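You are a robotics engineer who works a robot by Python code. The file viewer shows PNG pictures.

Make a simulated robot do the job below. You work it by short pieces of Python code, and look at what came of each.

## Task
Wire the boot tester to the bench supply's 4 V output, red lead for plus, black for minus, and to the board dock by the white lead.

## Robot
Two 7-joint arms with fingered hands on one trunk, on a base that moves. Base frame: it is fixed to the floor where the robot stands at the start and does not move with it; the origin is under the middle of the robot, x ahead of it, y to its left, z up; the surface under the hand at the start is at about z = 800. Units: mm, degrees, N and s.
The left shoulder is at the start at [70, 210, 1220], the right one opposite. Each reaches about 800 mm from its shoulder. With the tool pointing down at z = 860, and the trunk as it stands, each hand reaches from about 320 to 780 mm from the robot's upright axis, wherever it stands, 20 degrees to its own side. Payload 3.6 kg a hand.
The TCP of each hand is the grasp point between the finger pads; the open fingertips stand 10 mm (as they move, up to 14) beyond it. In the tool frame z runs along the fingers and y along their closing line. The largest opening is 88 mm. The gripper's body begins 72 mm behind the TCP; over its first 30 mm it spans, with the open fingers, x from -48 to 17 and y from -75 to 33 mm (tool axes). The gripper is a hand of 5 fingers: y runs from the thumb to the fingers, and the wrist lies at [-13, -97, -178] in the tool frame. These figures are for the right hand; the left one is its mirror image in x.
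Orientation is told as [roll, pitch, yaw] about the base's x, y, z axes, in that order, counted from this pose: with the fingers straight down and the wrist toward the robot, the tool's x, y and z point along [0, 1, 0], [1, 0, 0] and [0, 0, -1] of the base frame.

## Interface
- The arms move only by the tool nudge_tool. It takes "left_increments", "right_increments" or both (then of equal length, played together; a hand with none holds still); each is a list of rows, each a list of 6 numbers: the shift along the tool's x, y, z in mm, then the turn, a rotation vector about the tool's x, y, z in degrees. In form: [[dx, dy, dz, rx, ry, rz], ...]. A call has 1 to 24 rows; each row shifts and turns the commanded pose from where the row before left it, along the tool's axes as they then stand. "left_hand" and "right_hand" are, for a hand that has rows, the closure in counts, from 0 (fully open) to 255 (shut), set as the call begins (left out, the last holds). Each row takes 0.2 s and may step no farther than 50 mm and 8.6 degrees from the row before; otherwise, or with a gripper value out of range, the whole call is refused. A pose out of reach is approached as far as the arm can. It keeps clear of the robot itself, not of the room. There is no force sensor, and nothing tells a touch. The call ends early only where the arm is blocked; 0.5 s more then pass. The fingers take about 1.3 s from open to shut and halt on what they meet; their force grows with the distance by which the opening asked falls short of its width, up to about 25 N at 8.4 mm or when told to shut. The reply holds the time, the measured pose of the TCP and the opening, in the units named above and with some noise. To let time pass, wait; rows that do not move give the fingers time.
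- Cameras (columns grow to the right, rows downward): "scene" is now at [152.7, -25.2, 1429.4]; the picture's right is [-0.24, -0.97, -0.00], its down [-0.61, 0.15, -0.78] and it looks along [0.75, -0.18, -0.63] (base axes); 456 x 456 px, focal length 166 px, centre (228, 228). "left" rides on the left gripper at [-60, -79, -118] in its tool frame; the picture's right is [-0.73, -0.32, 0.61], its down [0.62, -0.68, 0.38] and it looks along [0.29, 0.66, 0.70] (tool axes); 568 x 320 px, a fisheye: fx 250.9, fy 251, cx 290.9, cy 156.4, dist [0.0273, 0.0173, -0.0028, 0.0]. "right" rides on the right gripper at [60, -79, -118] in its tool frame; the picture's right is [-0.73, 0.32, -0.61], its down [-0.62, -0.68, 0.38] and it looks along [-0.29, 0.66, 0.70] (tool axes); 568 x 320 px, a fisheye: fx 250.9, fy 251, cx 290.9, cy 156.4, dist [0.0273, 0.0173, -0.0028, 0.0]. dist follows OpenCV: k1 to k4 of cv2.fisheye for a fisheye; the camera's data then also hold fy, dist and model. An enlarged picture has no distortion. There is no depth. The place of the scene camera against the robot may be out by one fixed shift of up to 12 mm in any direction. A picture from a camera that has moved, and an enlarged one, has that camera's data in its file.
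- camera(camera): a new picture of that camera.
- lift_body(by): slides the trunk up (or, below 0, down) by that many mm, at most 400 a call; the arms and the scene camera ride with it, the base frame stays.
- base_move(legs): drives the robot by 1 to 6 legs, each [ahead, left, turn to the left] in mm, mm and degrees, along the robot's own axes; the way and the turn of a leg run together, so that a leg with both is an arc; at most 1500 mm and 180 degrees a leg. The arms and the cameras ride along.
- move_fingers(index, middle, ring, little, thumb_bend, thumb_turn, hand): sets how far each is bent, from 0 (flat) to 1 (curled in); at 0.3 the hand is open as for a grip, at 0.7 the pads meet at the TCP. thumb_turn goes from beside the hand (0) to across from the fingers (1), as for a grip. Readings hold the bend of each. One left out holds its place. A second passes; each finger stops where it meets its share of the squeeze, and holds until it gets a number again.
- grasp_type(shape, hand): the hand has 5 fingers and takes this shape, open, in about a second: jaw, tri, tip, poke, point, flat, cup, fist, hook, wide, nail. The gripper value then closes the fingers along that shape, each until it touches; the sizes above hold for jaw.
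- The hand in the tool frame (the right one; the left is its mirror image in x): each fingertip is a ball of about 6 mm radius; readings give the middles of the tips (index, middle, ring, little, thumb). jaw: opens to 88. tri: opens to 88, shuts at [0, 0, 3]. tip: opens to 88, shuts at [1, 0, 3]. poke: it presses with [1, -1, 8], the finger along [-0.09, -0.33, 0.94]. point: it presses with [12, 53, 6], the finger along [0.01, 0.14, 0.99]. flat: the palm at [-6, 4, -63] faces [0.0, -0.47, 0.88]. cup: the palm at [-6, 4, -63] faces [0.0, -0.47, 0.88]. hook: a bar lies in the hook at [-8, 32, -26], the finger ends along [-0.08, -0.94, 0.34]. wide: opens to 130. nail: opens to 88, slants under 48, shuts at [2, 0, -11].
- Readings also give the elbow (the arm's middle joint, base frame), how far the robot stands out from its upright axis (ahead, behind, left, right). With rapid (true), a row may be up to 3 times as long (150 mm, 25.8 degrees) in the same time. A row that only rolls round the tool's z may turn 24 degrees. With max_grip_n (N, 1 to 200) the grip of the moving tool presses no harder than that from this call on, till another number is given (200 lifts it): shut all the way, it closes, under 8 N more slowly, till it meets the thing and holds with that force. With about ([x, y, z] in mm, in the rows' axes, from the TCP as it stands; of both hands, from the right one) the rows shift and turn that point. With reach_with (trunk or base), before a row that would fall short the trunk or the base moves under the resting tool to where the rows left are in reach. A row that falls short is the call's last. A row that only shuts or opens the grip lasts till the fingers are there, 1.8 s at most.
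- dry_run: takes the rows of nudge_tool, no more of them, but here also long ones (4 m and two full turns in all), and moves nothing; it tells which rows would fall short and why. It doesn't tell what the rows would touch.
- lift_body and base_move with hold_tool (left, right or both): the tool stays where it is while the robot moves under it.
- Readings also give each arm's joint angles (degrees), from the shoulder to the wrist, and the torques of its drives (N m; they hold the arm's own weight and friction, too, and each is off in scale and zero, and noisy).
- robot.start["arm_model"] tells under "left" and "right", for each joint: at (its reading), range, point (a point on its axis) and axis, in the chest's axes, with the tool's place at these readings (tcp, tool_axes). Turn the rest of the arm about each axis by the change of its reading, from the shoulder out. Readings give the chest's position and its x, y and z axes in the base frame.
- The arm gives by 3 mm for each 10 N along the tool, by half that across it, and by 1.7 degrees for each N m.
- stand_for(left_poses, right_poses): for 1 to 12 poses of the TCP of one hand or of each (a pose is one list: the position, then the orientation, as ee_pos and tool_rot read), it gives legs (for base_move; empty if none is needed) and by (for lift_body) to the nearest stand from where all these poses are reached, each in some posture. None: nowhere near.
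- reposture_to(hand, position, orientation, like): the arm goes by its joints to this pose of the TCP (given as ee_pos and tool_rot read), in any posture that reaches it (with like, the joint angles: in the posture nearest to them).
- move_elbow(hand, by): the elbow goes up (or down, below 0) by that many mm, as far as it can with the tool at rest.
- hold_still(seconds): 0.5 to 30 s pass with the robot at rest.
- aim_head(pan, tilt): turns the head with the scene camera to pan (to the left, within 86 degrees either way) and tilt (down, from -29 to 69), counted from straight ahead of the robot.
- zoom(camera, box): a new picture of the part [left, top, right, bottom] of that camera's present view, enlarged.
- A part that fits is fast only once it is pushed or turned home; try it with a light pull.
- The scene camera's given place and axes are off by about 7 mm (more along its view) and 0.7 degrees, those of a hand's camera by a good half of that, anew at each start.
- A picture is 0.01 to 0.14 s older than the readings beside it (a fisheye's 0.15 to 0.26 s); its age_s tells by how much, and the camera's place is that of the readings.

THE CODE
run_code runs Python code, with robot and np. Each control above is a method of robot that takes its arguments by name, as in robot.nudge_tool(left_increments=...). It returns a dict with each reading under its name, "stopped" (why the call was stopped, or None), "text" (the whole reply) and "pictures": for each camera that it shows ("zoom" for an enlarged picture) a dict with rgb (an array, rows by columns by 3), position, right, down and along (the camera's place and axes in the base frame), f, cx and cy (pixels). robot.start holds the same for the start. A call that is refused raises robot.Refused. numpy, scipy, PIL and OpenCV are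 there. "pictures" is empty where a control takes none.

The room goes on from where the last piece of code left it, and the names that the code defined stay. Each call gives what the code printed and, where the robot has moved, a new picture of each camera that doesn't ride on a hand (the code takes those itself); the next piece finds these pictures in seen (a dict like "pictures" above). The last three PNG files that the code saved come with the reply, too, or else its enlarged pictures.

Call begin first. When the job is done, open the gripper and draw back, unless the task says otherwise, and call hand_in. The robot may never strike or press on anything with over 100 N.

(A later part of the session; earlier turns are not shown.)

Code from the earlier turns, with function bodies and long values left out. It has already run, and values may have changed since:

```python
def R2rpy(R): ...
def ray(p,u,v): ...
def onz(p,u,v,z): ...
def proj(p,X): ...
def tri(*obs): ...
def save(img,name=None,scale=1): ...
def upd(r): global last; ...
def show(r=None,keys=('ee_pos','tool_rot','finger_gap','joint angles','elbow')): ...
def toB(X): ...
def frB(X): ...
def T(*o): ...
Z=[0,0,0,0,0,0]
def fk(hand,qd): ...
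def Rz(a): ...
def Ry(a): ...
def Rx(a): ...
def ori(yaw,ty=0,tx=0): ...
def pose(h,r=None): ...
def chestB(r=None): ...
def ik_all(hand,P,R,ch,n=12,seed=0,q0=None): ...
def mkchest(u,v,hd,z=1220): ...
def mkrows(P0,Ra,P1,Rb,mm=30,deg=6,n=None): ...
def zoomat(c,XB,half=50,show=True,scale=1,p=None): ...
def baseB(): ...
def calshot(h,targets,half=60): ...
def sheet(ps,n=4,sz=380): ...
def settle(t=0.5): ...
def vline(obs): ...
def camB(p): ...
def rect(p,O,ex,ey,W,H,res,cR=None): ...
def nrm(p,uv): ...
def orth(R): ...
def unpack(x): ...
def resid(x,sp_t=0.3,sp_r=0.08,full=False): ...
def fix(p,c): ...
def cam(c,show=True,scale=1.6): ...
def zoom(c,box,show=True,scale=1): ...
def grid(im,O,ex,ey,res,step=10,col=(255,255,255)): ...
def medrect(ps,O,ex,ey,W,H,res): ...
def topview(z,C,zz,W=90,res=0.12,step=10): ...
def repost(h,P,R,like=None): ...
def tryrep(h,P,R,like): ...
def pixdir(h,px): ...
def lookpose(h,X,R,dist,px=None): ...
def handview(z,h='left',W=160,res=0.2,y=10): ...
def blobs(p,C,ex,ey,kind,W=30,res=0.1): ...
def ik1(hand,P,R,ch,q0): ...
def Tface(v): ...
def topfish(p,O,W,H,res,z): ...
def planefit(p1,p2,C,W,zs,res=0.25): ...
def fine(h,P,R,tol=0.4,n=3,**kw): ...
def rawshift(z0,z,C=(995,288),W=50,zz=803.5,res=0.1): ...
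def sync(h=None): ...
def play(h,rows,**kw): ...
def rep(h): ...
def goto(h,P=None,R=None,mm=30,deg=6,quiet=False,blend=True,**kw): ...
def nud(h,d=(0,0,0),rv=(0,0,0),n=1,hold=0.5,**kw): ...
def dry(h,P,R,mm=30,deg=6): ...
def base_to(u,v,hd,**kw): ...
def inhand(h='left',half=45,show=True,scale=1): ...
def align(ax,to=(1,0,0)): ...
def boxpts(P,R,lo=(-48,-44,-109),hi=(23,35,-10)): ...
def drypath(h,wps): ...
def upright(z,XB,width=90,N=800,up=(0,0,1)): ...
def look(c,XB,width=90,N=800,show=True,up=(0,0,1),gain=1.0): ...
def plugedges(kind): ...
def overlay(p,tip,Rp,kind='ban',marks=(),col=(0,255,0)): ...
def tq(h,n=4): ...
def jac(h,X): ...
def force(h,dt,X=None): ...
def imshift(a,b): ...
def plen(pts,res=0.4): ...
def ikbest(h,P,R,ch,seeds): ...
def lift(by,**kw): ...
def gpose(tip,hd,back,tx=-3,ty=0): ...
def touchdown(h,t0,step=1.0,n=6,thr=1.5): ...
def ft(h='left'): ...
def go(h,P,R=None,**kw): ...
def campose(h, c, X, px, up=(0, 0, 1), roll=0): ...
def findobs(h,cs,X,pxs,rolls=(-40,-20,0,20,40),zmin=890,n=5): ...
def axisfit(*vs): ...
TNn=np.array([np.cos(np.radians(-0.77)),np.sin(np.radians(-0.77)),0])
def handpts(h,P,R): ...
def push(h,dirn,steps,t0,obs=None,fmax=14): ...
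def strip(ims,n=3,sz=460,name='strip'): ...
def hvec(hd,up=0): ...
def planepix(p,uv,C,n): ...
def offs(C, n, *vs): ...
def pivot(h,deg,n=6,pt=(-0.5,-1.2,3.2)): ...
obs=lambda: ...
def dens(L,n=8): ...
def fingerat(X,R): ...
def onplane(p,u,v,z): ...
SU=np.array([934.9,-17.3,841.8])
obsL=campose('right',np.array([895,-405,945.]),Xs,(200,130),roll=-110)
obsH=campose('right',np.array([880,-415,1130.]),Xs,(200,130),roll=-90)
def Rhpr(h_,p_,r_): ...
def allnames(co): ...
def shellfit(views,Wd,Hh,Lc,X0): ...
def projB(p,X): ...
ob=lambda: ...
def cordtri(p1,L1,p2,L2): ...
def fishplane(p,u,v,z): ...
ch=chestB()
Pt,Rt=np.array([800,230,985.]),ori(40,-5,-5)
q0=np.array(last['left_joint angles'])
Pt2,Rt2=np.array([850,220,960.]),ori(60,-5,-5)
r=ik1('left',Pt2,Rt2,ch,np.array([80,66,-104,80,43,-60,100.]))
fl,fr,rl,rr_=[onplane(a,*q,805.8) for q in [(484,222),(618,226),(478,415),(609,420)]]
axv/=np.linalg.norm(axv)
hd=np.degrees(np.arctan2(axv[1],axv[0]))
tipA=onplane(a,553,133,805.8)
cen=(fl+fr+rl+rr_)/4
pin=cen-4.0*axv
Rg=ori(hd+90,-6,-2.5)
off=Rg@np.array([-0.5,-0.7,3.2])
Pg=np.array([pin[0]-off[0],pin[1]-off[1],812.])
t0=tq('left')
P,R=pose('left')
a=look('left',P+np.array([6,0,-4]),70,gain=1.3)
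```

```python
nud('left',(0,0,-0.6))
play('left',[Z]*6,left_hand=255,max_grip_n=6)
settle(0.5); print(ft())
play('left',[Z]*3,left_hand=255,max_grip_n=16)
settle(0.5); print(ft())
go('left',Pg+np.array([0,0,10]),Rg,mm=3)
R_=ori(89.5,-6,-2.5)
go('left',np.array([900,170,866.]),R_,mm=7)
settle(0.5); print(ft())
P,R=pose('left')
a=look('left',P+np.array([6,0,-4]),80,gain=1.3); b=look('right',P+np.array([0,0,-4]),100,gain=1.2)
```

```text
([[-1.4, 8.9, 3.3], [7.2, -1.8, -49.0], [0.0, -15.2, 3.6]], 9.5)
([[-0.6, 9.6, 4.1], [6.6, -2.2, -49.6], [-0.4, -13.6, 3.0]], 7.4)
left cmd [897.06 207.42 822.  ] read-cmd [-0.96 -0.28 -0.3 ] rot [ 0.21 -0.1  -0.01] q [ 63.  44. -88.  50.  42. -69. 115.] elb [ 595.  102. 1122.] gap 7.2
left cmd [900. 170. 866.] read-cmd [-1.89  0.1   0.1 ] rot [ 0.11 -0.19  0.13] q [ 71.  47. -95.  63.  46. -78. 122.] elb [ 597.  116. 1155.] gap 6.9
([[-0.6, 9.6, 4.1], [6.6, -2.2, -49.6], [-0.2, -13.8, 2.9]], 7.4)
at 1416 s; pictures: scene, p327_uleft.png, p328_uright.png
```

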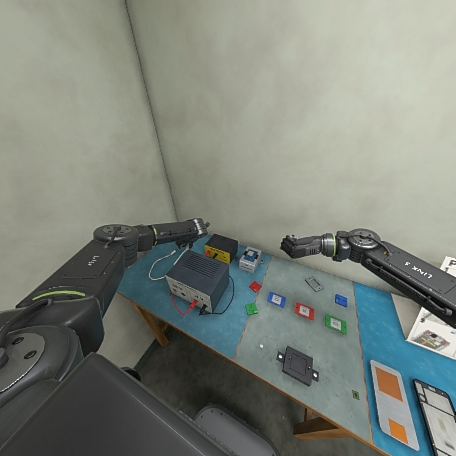

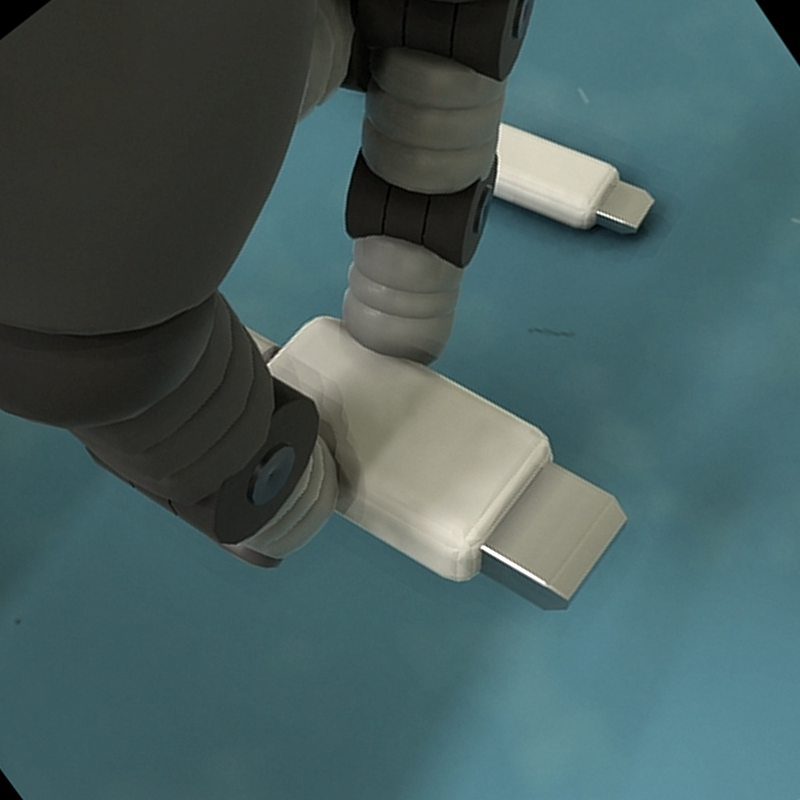

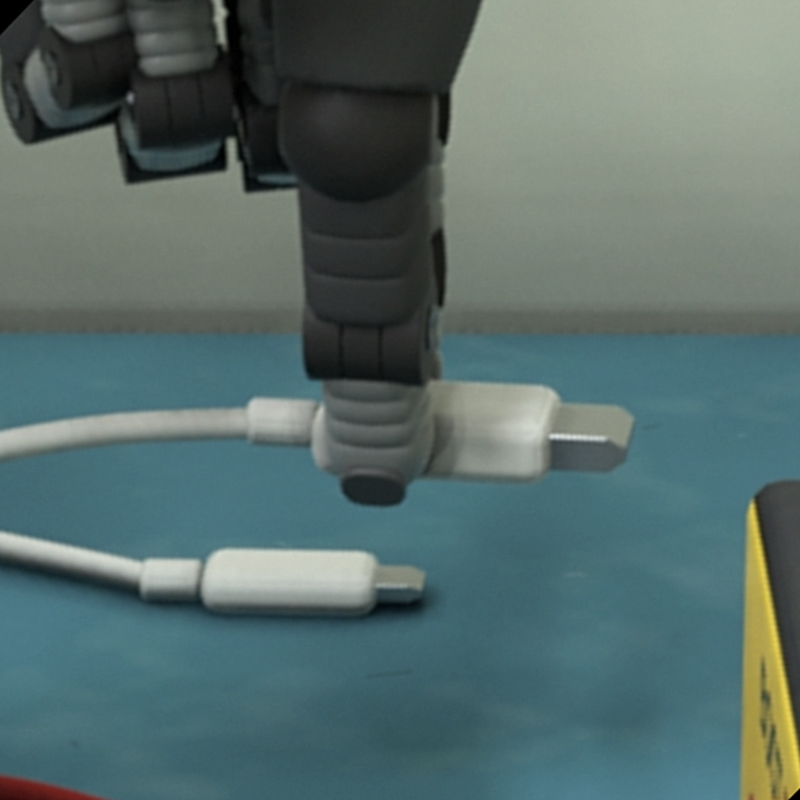

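```python
base_to(310,-400,0,hold_tool='left'); sync('left'); sync('right')
go('right',obsL[0],obsL[1],mm=25)
R_=ori(92,-6,-2.5)
go('left',np.array([900,80,868.]),R_,mm=8)
base_to(310,-460,0,hold_tool='both'); sync('left'); sync('right')
go('left',np.array([900,20,866.]),R_,mm=6)
go('left',np.array([899.5,-15,864.]),R_,mm=6)
go('left',np.array([899.5,-14.5,848.]),R_,mm=4)
go('right',obsL[0],obsL[1],mm=25)
settle(0.7); print(ft())
a=look('left',SU+np.array([-14,0,0]),42,gain=1.3); b=look('right',SU+np.array([-12,0,0]),42,gain=1.2)
b2=look('right',np.array([880,120,830.]),200,gain=1.2)
```

```text
base (array([ 309.75, -393.87]), 0.10000000000000142) L [900.8  170.03 865.  ] R [ 882.46 -350.87 1082.  ] [656.0, 267.0, 599.0, 414.0]
right cmd [ 890.21 -253.35  972.28] read-cmd [0.96 0.54 0.22] rot [ 0.06  0.1  -0.12] q [ 60.  13. -80.  63. -35.  38. -16.] elb [ 647. -650. 1082.] gap 0.2
left cmd [900.  80. 868.] read-cmd [0.04 1.25 1.7 ] rot [ 0.11  0.01 -0.16] q [ 71.  46. -94.  59.  47. -79. 120.] elb [ 601.   12. 1154.] gap 6.7
base (array([ 309.54, -463.55]), 0.10000000000000142) L [900.43  81.07 870.1 ] R [ 892.08 -252.37  969.8 ] [660.0, 267.0, 575.0, 267.0]
left cmd [900.  20. 866.] read-cmd [-0.86 -1.44 -0.6 ] rot [ 0.12 -0.09 -0.17] q [ 71.  46. -94.  59.  47. -78. 121.] elb [ 600.  -56. 1149.] gap 7.2
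left cmd [899.5 -15.  864. ] read-cmd [ 0.1  -0.22 -0.  ] rot [ 0.12 -0.19 -0.17] q [  77.   43. -107.   63.   54.  -78.  128.] elb [ 613.  -62. 1171.] gap 6.9
left cmd [899.5 -14.5 848. ] read-cmd [-1.19 -0.99 -0.6 ] rot [0.01 0.01 0.34] q [  78.   41. -113.   60.   58.  -75.  129.] elb [ 620.  -72. 1167.] gap 6.9
right cmd [ 890.21 -253.35  972.28] read-cmd [-0.31 -0.36  0.32] rot [0.06 0.1  0.08] q [ 62.   2. -80.  54. -36.  36. -15.] elb [ 653. -657. 1089.] gap 0.2
([[-1.3, 9.0, 3.6], [6.6, -2.2, -49.6], [-1.0, -14.5, 3.2]], 6.9)
at 1435 s; pictures: scene, p329_uleft.png, p330_uright.png, p331_uright.png
```

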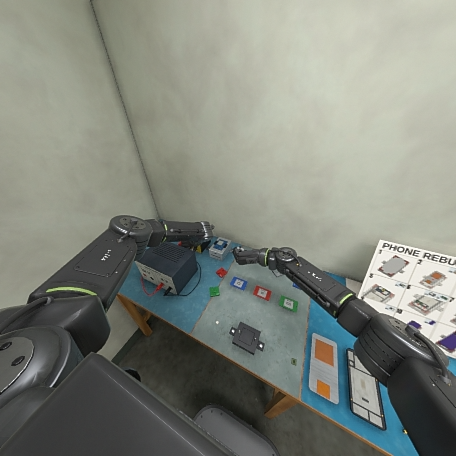

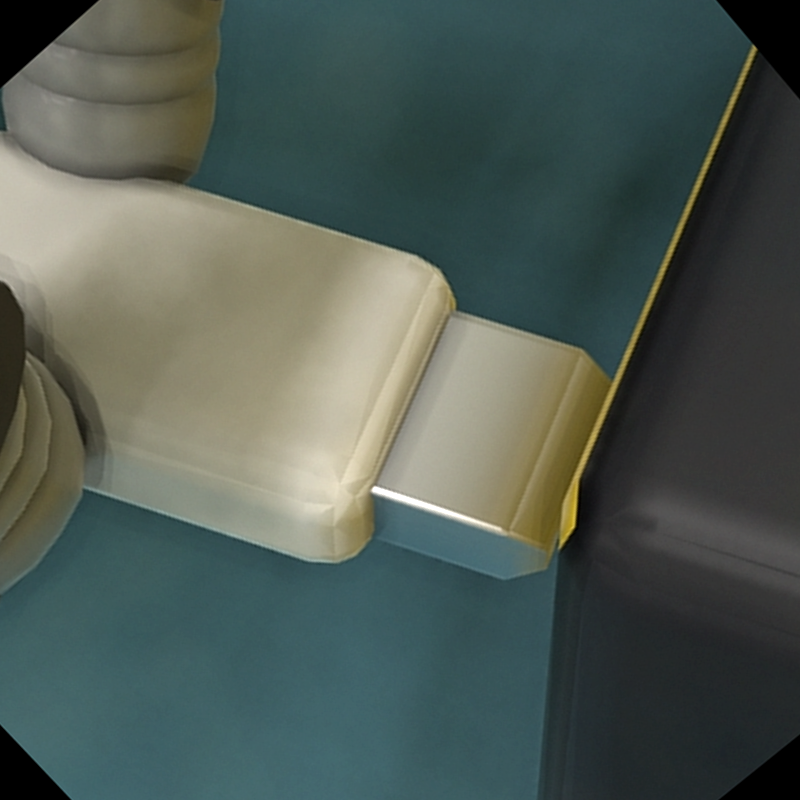

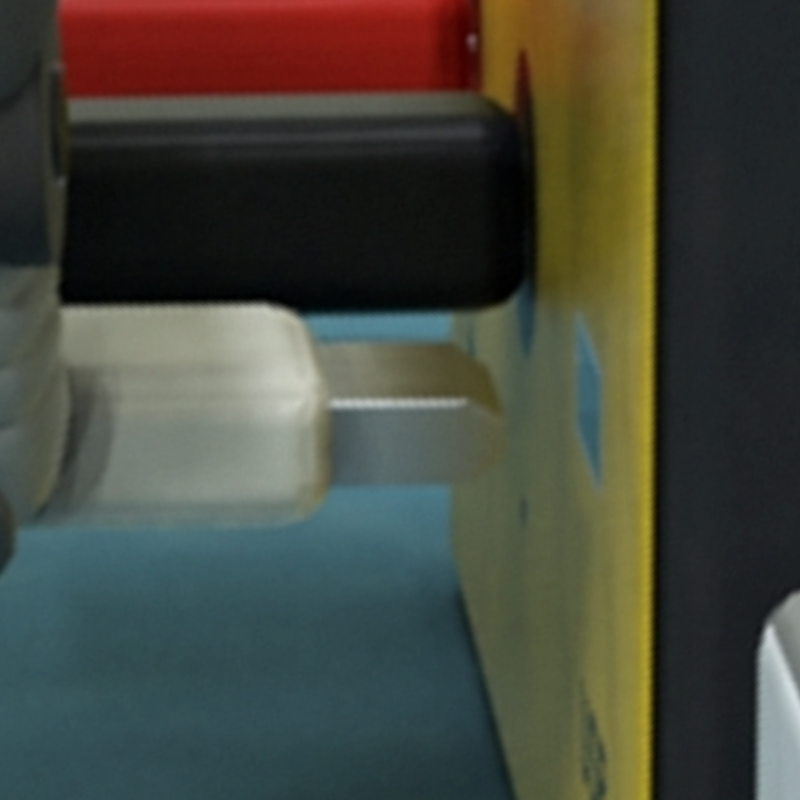

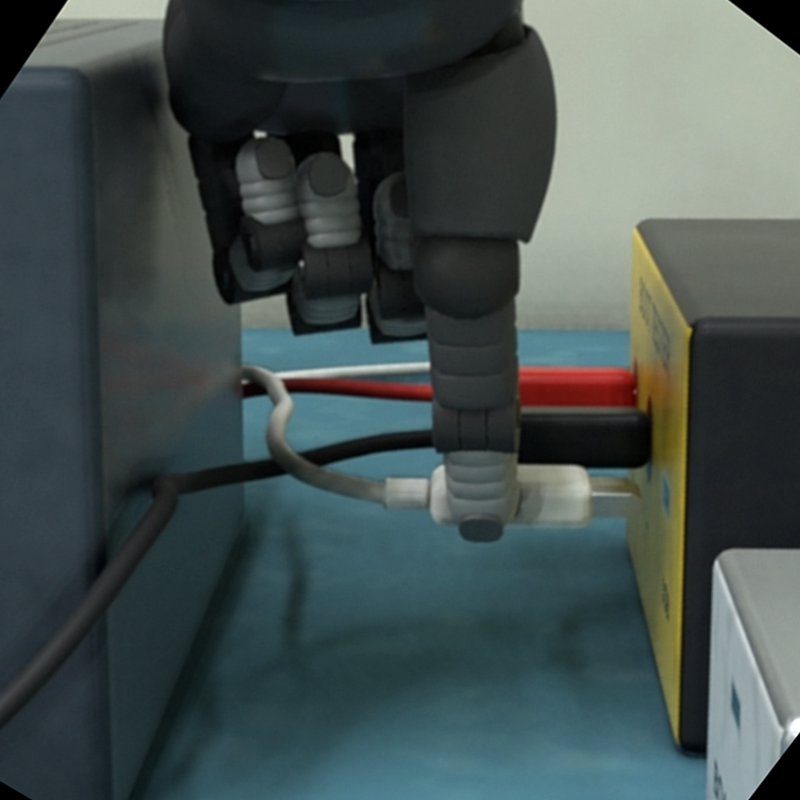

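```python
xs=shellfit([(a,{'A':(373,489),'B':(506,531),'C':(505,579),'D':(583,348),'E':(457,311),'F':(375,538)}),(b,{'A':(330,403),'B':(466,403),'C':(464,485),'D':(455,343),'F':(331,485)})],12,4.5,7.1,SU+np.array([-14,0,0]))
b=look('right',SU+np.array([-6,0,0]),32,gain=1.2)
go('right',obsH[0],obsH[1],mm=25)
settle(0.7)
c=look('right',SU+np.array([-6,0,0]),32,gain=1.2)
```

```text
front [920.12 -16.88 842.28] hd,pitch,roll(left up) [-0.9 -0.1  0.7] Lc 7.11 rms 1.57 shifts [ 28.  38. -23.  25.]
right cmd [ 903.78 -265.09 1103.07] read-cmd [ 0.1  -0.59  2.13] rot [-0.04  0.2  -0.11] q [  97.    2. -104.   63.  -35.   35.   43.] elb [ 684. -657. 1266.] gap 0.2
at 1437 s; pictures: scene, p332_uright.png, p333_uright.png
```

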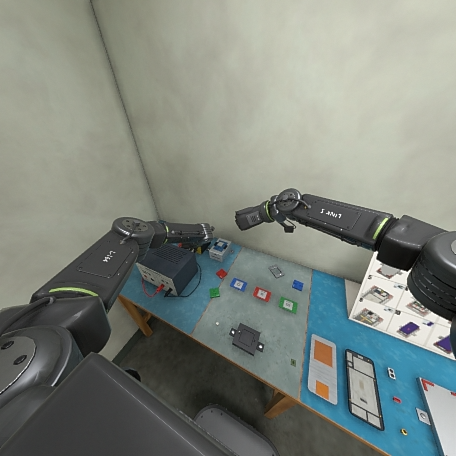

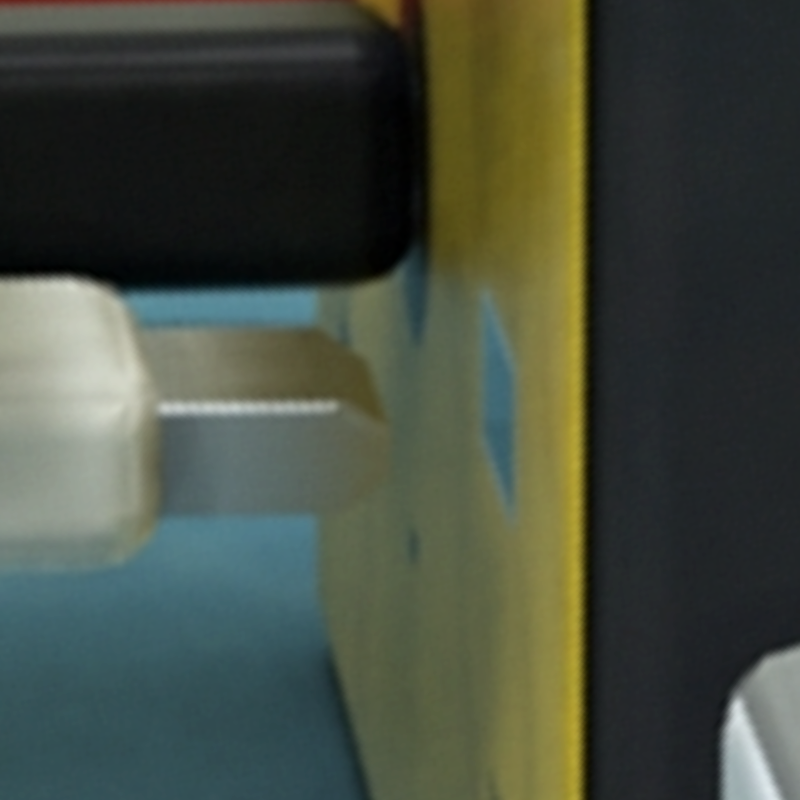

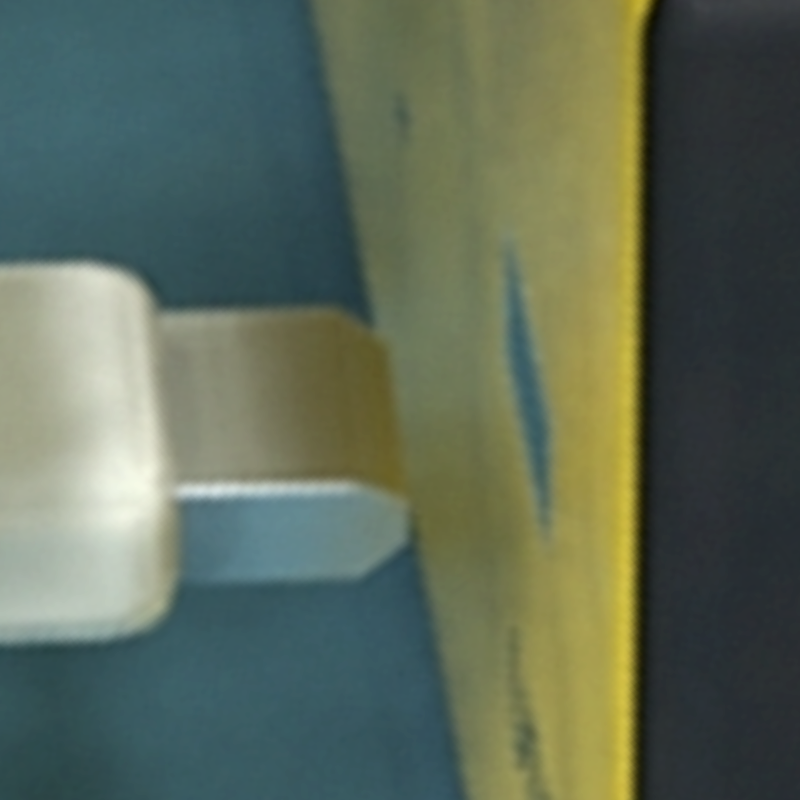

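```python
o=offs(SU,TNn,(b,(380,421.5),(499,406.5)),(c,(398,441),(527,390)))
nud('left',(3.0,-o[1]*0.85,-o[2]+0.2))
settle(0.5)
c=look('right',SU+np.array([-6,0,0]),32,gain=1.2)
go('right',obsL[0],obsL[1],mm=25)
settle(0.7)
b=look('right',SU+np.array([-6,0,0]),32,gain=1.2)
```

```text
tip - socket [-5.41 -3.27  0.33] res [-0.26  0.02  0.26 -0.02]
right cmd [ 890.21 -253.35  972.28] read-cmd [-0.97 -0.29  0.72] rot [-0.07  0.08  0.24] q [ 60.   1. -78.  52. -38.  38. -15.] elb [ 653. -648. 1088.] gap 0.2
at 1441 s; pictures: scene, p334_uright.png, p335_uright.png
```

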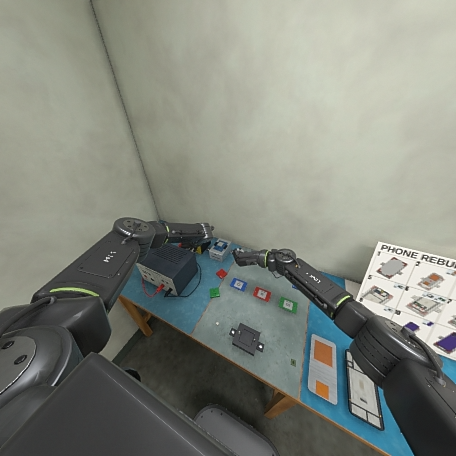

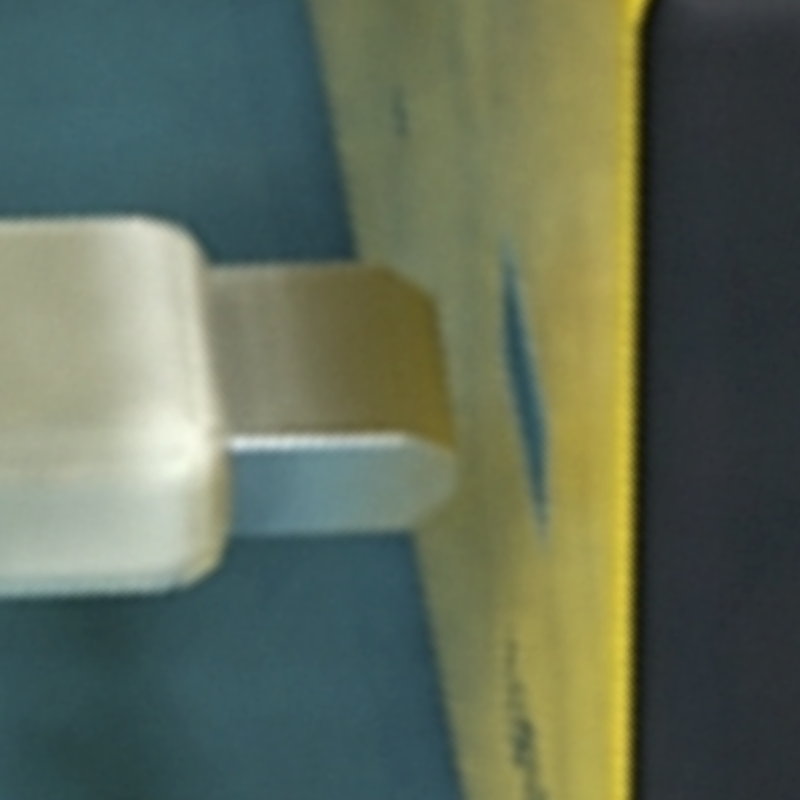

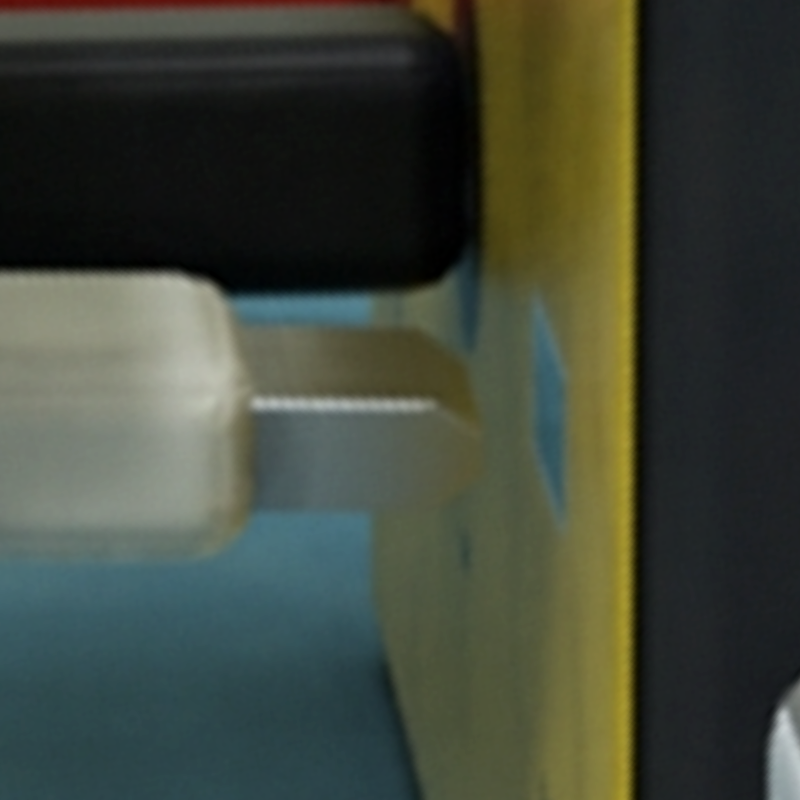

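```python
o=offs(SU,TNn,(b,(472,420),(550,413)),(c,(447,395),(524,391)))
nud('left',(0,-o[1],-o[2]))
t0=tq('left')
ob=lambda: look('right',SU+np.array([-12,0,2]),60,gain=1.2,show=False)
d=hvec(-0.77,0)
ims=push('left',d,[3,2,2,1.5,1.5,1.5],t0,ob,fmax=7)
strip(ims,n=3,sz=420)
```

```text
tip - socket [-3.05  0.66 -0.39] res [ 0.03 -0.   -0.03  0.  ]
cmd [905.5  -12.42 848.26] read-cmd [ 0.5  -1.37  0.14] F [ 0.77 -0.15 -0.54] ([[-1.3, 9.0, 3.6], [6.6, -2.2, -49.6], [-0.7, -13.6, 2.8]], 7.4)
cmd [907.5  -12.44 848.26] read-cmd [-0.97 -0.18  0.04] F [ 2.9   0.47 -0.14] ([[-1.3, 9.0, 3.6], [6.6, -2.2, -49.6], [-0.7, -13.6, 2.8]], 7.4)
cmd [909.5  -12.47 848.26] read-cmd [-0.56 -0.32  0.84] F [ 3.85  0.39 -0.09] ([[-1.3, 9.0, 3.6], [6.6, -2.2, -49.6], [0.7, -14.4, 3.4]], 7.4)
cmd [911.   -12.49 848.26] read-cmd [-1.03 -0.77 -0.26] F [ 5.83  1.31 -0.81] ([[-1.1, 10.4, 1.8], [6.6, -2.2, -49.6], [1.1, -14.4, 2.4]], 7.4)
cmd [912.5  -12.51 848.26] read-cmd [-2.57  0.51  1.04] F [ 7.39  2.2  -1.5 ] ([[-1.1, 10.4, 1.8], [6.6, -2.2, -49.6], [1.1, -14.4, 2.4]], 7.4)
at 1452 s; pictures: scene, p336_strip.png
```

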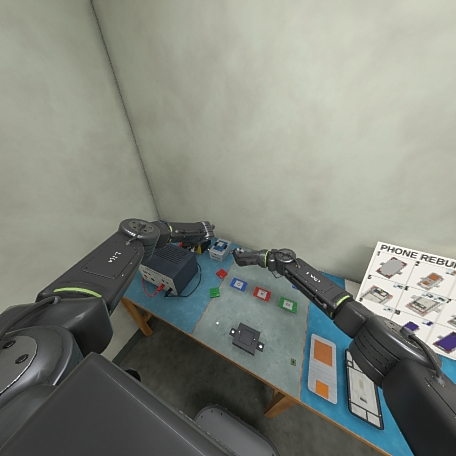

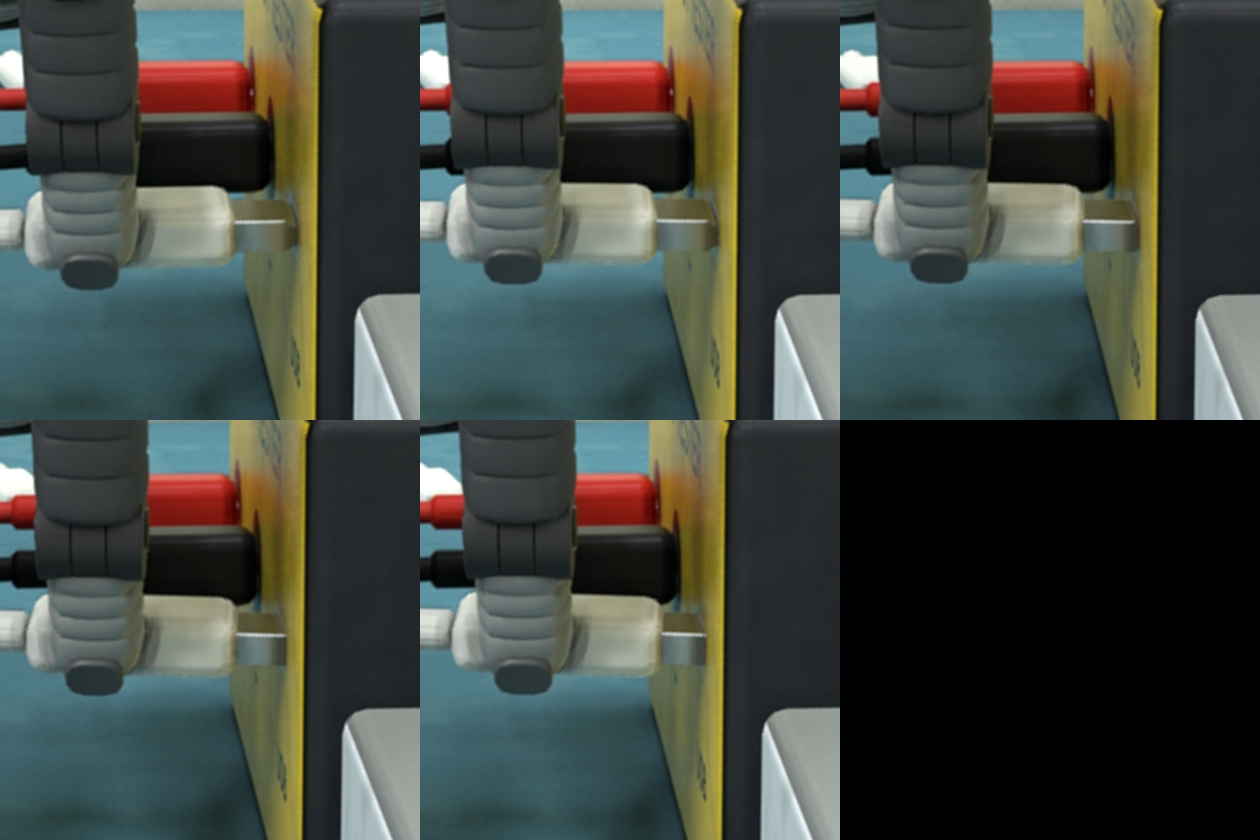

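```python
nud('left',(0,-1.0,-0.6))
ims=push('left',d,[1.5]*8,t0,ob,fmax=14)
strip(ims,n=4,sz=330)
```

```text
cmd [914.   -13.53 847.66] read-cmd [-2.58  0.38  0.34] F [ 8.91 -0.02 -0.37] ([[-0.4, 9.2, 3.9], [6.6, -2.2, -49.6], [-0.1, -15.1, 3.3]], 7.4)
cmd [915.5  -13.55 847.66] read-cmd [-4.4   0.71  0.64] F [10.5   1.39 -1.06] ([[-0.4, 9.2, 3.9], [6.6, -2.2, -49.6], [0.2, -15.0, 3.3]], 7.4)
cmd [917.   -13.57 847.66] read-cmd [-3.32 -0.76  1.04] F [ 8.43  2.11 -0.89] ([[-1.1, 8.5, 3.2], [6.6, -2.2, -49.6], [0.3, -14.8, 2.3]], 7.4)
cmd [918.5  -13.59 847.66] read-cmd [-2.85  0.85 -0.56] F [10.96  2.07 -1.08] ([[-1.1, 8.5, 3.2], [6.6, -2.2, -49.6], [0.3, -14.8, 2.3]], 7.4)
cmd [920.   -13.61 847.66] read-cmd [-4.15 -0.23  1.24] F [14.43  2.95 -1.22] ([[-1.1, 8.5, 3.2], [6.6, -2.2, -49.6], [0.3, -14.8, 2.3]], 7.4)
at 1461 s; pictures: scene, p337_strip.png
```

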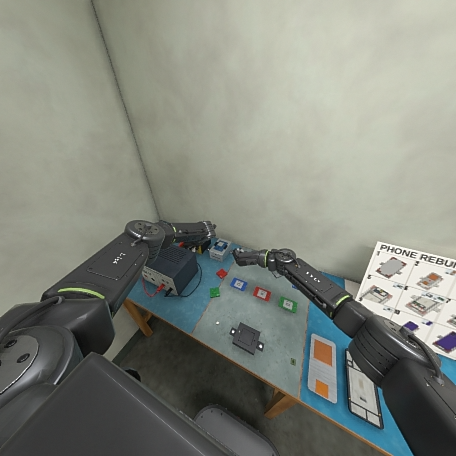

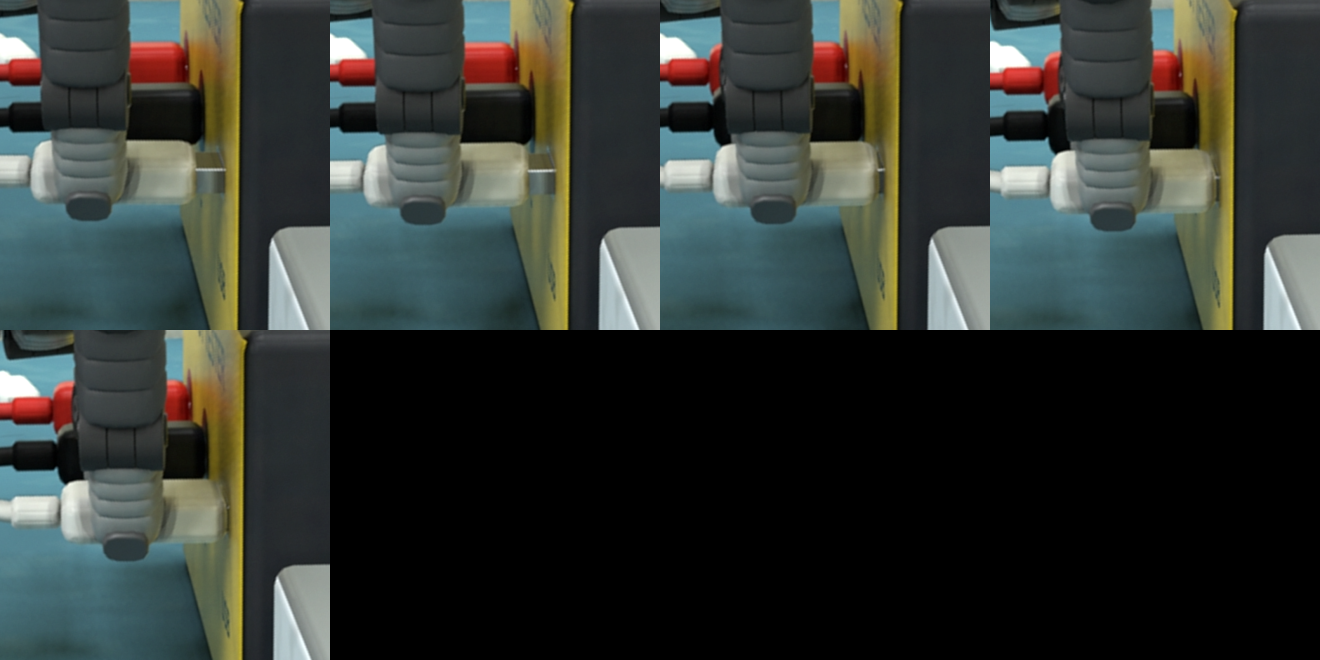

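```python
ob=lambda: look('right',SU+np.array([-8,0,0]),40,gain=1.2,show=False)
nud('left',(0,-1.0,0))
ims=push('left',-d,[5,3,1.3],t0,ob,fmax=20)
ims+=push('left',d,[5,3,1.8],t0,ob,fmax=16)
push('left',-d,[5.5],t0,None,fmax=20)
play('left',[Z]*4,left_hand=178)
settle(0.6)
go('left',np.array([912,-14,885.]),R_,mm=8)
ims.append(ob()['rgb'])
strip(ims,n=4,sz=330)
```

```text
cmd [915.   -14.54 847.66] read-cmd [-0.56 -0.68  0.94] F [ 3.69 -0.17 -0.45] ([[-0.7, 9.1, 3.6], [6.6, -2.2, -49.6], [-2.2, -14.5, 2.9]], 6.9)
cmd [912.   -14.5  847.66] read-cmd [ 1.01 -0.61 -0.36] F [-0.9  -0.21 -0.79] ([[-0.7, 9.1, 3.6], [6.6, -2.2, -49.6], [-2.2, -14.5, 2.9]], 6.7)
cmd [910.7  -14.49 847.66] read-cmd [ 2.32 -0.94  0.04] F [-5.02  0.45  0.51] ([[-1.4, 9.5, 3.3], [6.6, -2.2, -49.6], [-2.1, -15.1, 2.3]], 6.9)
cmd [915.7  -14.55 847.66] read-cmd [-1.62  0.59 -1.26] F [ 3.33 -0.31 -1.24] ([[-1.4, 9.5, 3.3], [6.6, -2.2, -49.6], [-0.1, -14.0, 3.4]], 6.9)
cmd [918.7  -14.59 847.66] read-cmd [-1.85 -0.79 -0.26] F [ 8.71  0.64 -1.55] ([[-1.1, 9.4, 4.4], [6.6, -2.2, -49.6], [1.9, -14.5, 2.2]], 6.9)
cmd [920.5  -14.62 847.66] read-cmd [-4.17 -1.07 -0.46] F [11.    0.47 -1.98] ([[-1.0, 9.8, 4.7], [6.6, -2.2, -49.6], [0.8, -14.3, 3.4]], 7.7)
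cmd [915.   -14.54 847.66] read-cmd [-0.49 -0.86  0.34] F [ 3.54  1.69 -0.83] ([[-1.0, 8.3, 4.4], [6.6, -2.2, -49.6], [-0.6, -13.7, 3.5]], 7.6)
left cmd [912. -14. 885.] read-cmd [ 0.54 -1.29  0.2 ] rot [0.11 0.11 0.34] q [  82.   41. -113.   59.   59.  -76.  126.] elb [ 626.  -71. 1187.] gap 27.5
at 1478 s; pictures: scene, p338_strip.png
```

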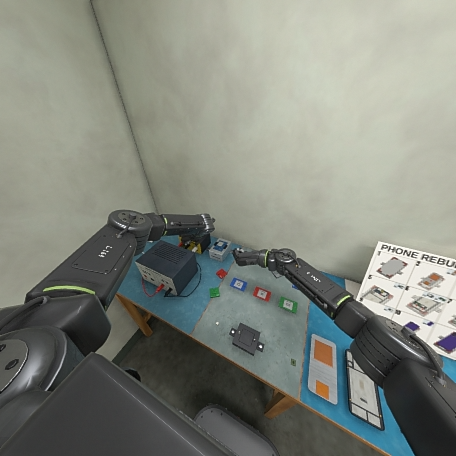

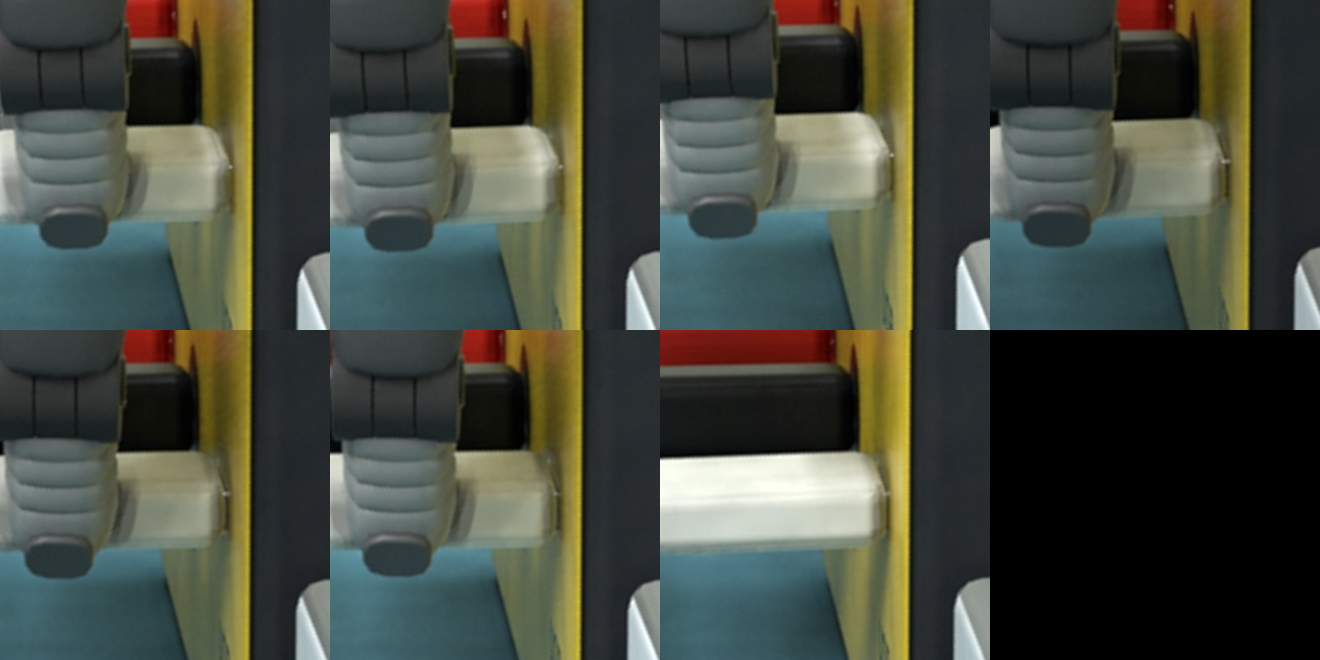

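```python
Pr,Rr=pose('right')
go('right',Pr+np.array([0,-140,90]),Rr,mm=25)
go('left',np.array([900,60,985.]),ori(75,-5,-6),mm=20)
base_to(312,-296,0); sync('left'); sync('right')
go('left',np.array([870,255,925.]),ori(75,-3,-4),mm=20)
settle(0.6)
a=look('left',np.array([880,215,810.]),160,gain=1.1,up=(1,0,0))
z=look('scene',np.array([850,210,815.]),260,gain=1.2)
```

```text
right cmd [ 890.62 -393.34 1063.2 ] read-cmd [-0.65 -0.74  2.2 ] rot [ 0.08 -0.06 -0.07] q [ 69.  29. -80.  81. -35.  39.  -4.] elb [ 644. -798. 1140.] gap 0.2
left cmd [900.  60. 985.] read-cmd [ 1.1   1.57 -0.  ] rot [-0.12 -0.15  0.06] q [  94.   58. -114.   74.   53.  -72.  106.] elb [ 564.   -6. 1241.] gap 27.5
base (array([ 309.54, -298.5 ]), -0.10000000000000142) L [900.86 229.84 986.1 ] R [ 892.34 -225.37 1064.7 ] [627.0, 267.0, 561.0, 404.0]
left cmd [870. 255. 925.] read-cmd [ 2.78 -0.32 -1.8 ] rot [ 0.03  0.1  -0.2 ] q [  87.   61. -114.   72.   52.  -65.  106.] elb [ 552.  171. 1217.] gap 27.5
at 1486 s; pictures: scene, p339_uleft.png, p340_uscene.png
```

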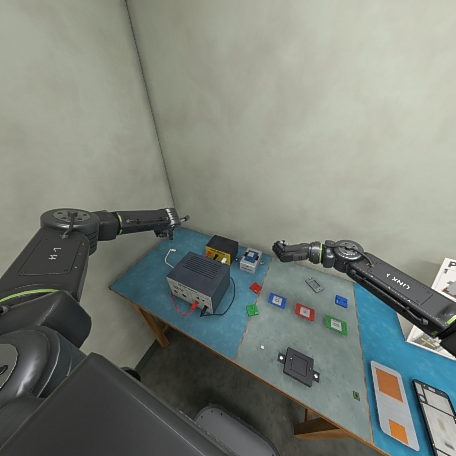

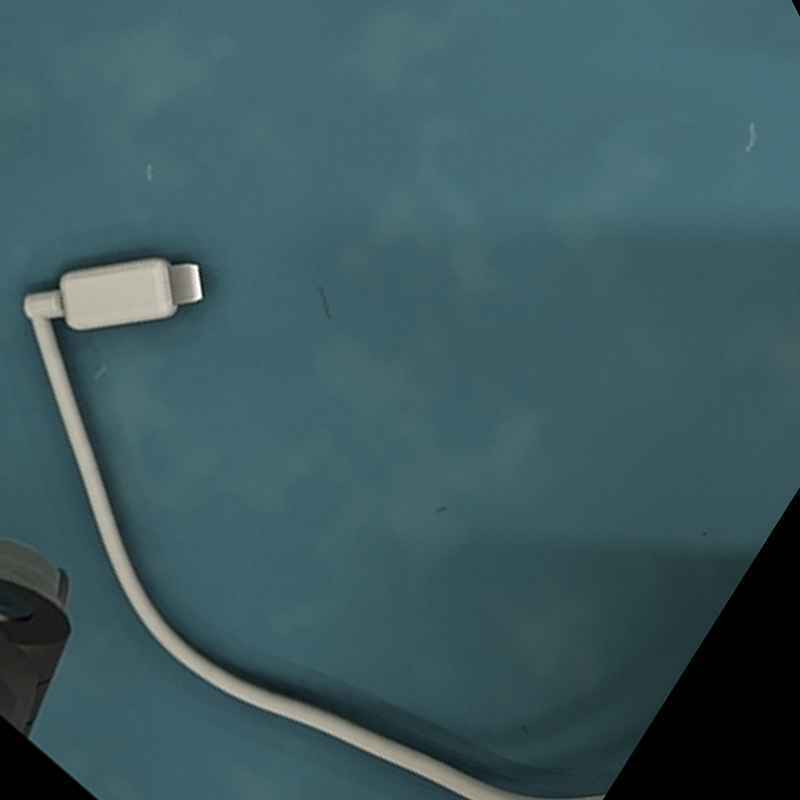

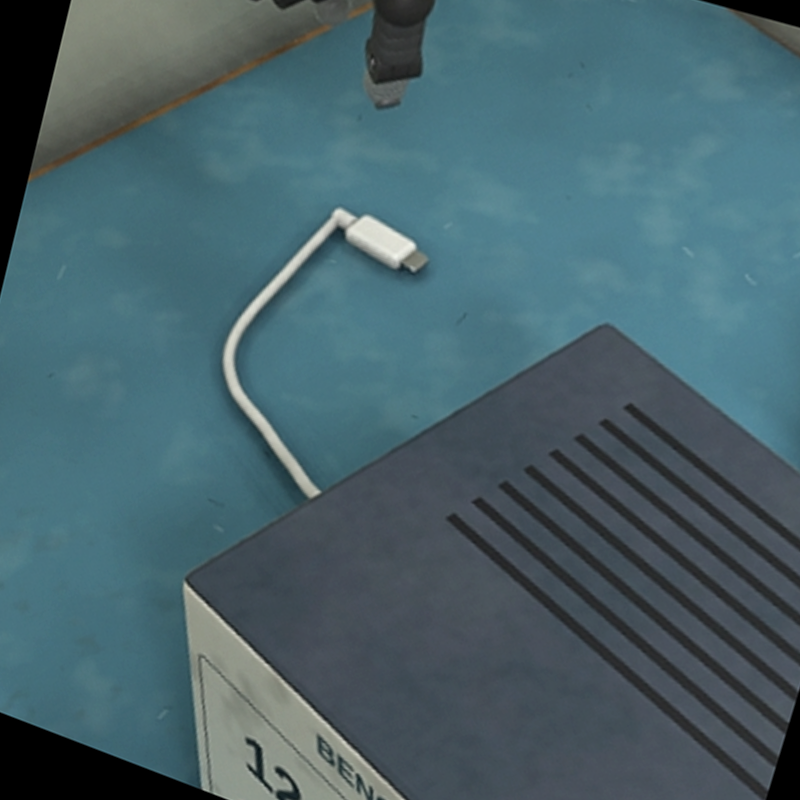

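```python
cen=onplane(a,118,294,805); tp=onplane(a,202,282,805); print(cen,tp)
hd=np.degrees(np.arctan2(*(tp-cen)[[1,0]])); print(hd)
Rg=ori(hd+90,-6,-2.5)
play('left',[Z]*2,left_hand=186)
Ph=np.array([cen[0]-12,cen[1]+8,862.])
print(drypath('left',[(Ph,Rg),(np.array([cen[0],cen[1],810.]),Rg),(np.array([895,230,880.]),ori(60,-6,-2.5)),(np.array([900,170,890.]),ori(89,-6,-2.5))]))
go('left',Ph,Rg,mm=15)
settle(0.6); print(ft())
a=look('left',cen,60,gain=1.2,up=tuple(hvec(hd,0)))
```

```text
[901.15 278.83 805.  ] [903.67 259.34 805.  ]
-82.6404408239916
('left hand would fall short: row 11 (row 11: the arm is stretched; short by 28.0 mm and 0.0 degrees; another posture of the arm reaches the last pose; with reach_with the robot looks for a place from which the rows are in reach)', 22)
left cmd [889.15 286.83 862.  ] read-cmd [ 1.19  0.25 -0.7 ] rot [-0.26 -0.25  0.07] q [ 61.  57. -85.  33. 129. -34. -38.] elb [ 551.  154. 1146.] gap 23.2
([[-0.2, 18.1, 4.1], [7.4, -2.8, -40.1], [-0.3, -17.4, 1.7]], 23.2)
at 1491 s; pictures: scene, p341_uleft.png
```

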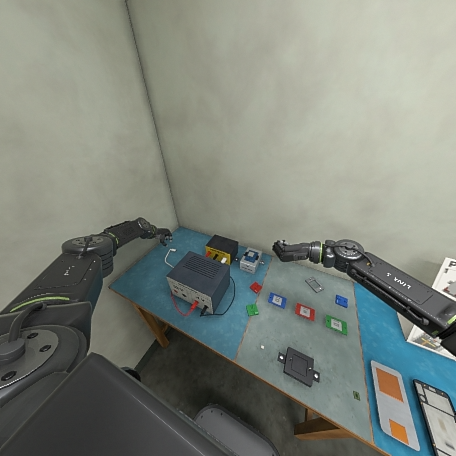

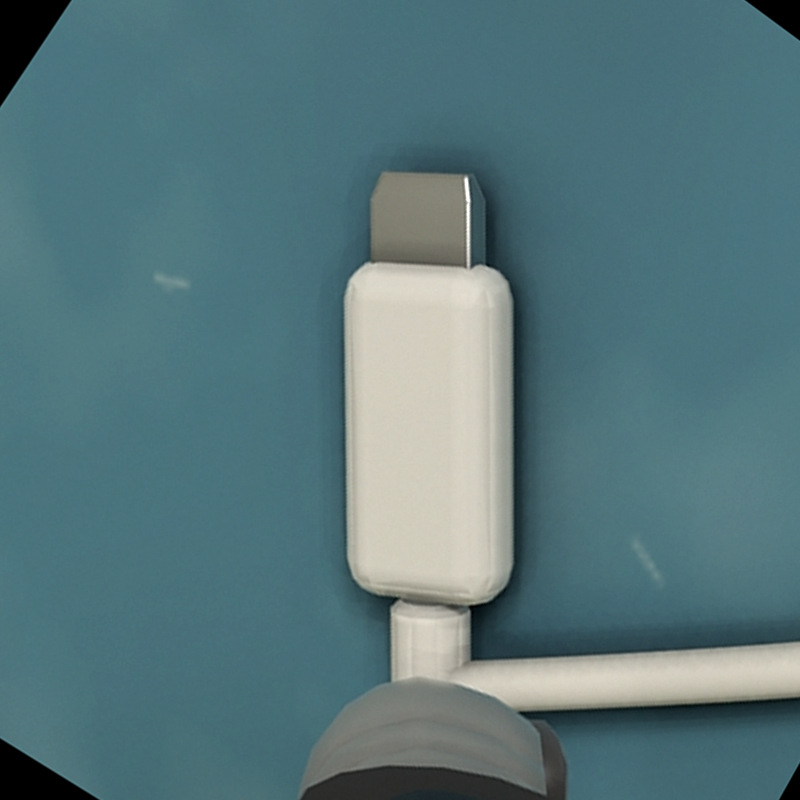

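```python
base_to(312,-235,0,hold_tool='left'); sync('left'); sync('right')
lift(-40,hold_tool='both'); sync('left'); sync('right'); rep('left'); rep('right')
settle(0.5)
a=look('left',cen,60,gain=1.2,up=tuple(hvec(hd,0)))
```

```text
base (array([ 311.75, -229.88]), 0.3000000000000007) L [890.4  286.36 862.2 ] R [ 893.8  -163.33 1065.8 ] [614.0, 267.0, 580.0, 404.0]
chest [ 317.26 -230.06 1201.1 ] L [889.58 284.56 863.2 ] R [ 896.05 -163.34 1064.1 ]
left cmd [889.58 284.56 863.2 ] read-cmd [0. 0. 0.] rot [0. 0. 0.] q [  77.   68. -105.   65.  104.  -24.   -0.] elb [ 523.  252. 1162.] gap 23.2
right cmd [ 896.05 -163.34 1064.1 ] read-cmd [0. 0. 0.] rot [0. 0. 0.] q [ 73.  30. -80.  83. -35.  39.   1.] elb [ 655. -571. 1124.] gap 0.2
at 1496 s; pictures: scene, p342_uleft.png
```

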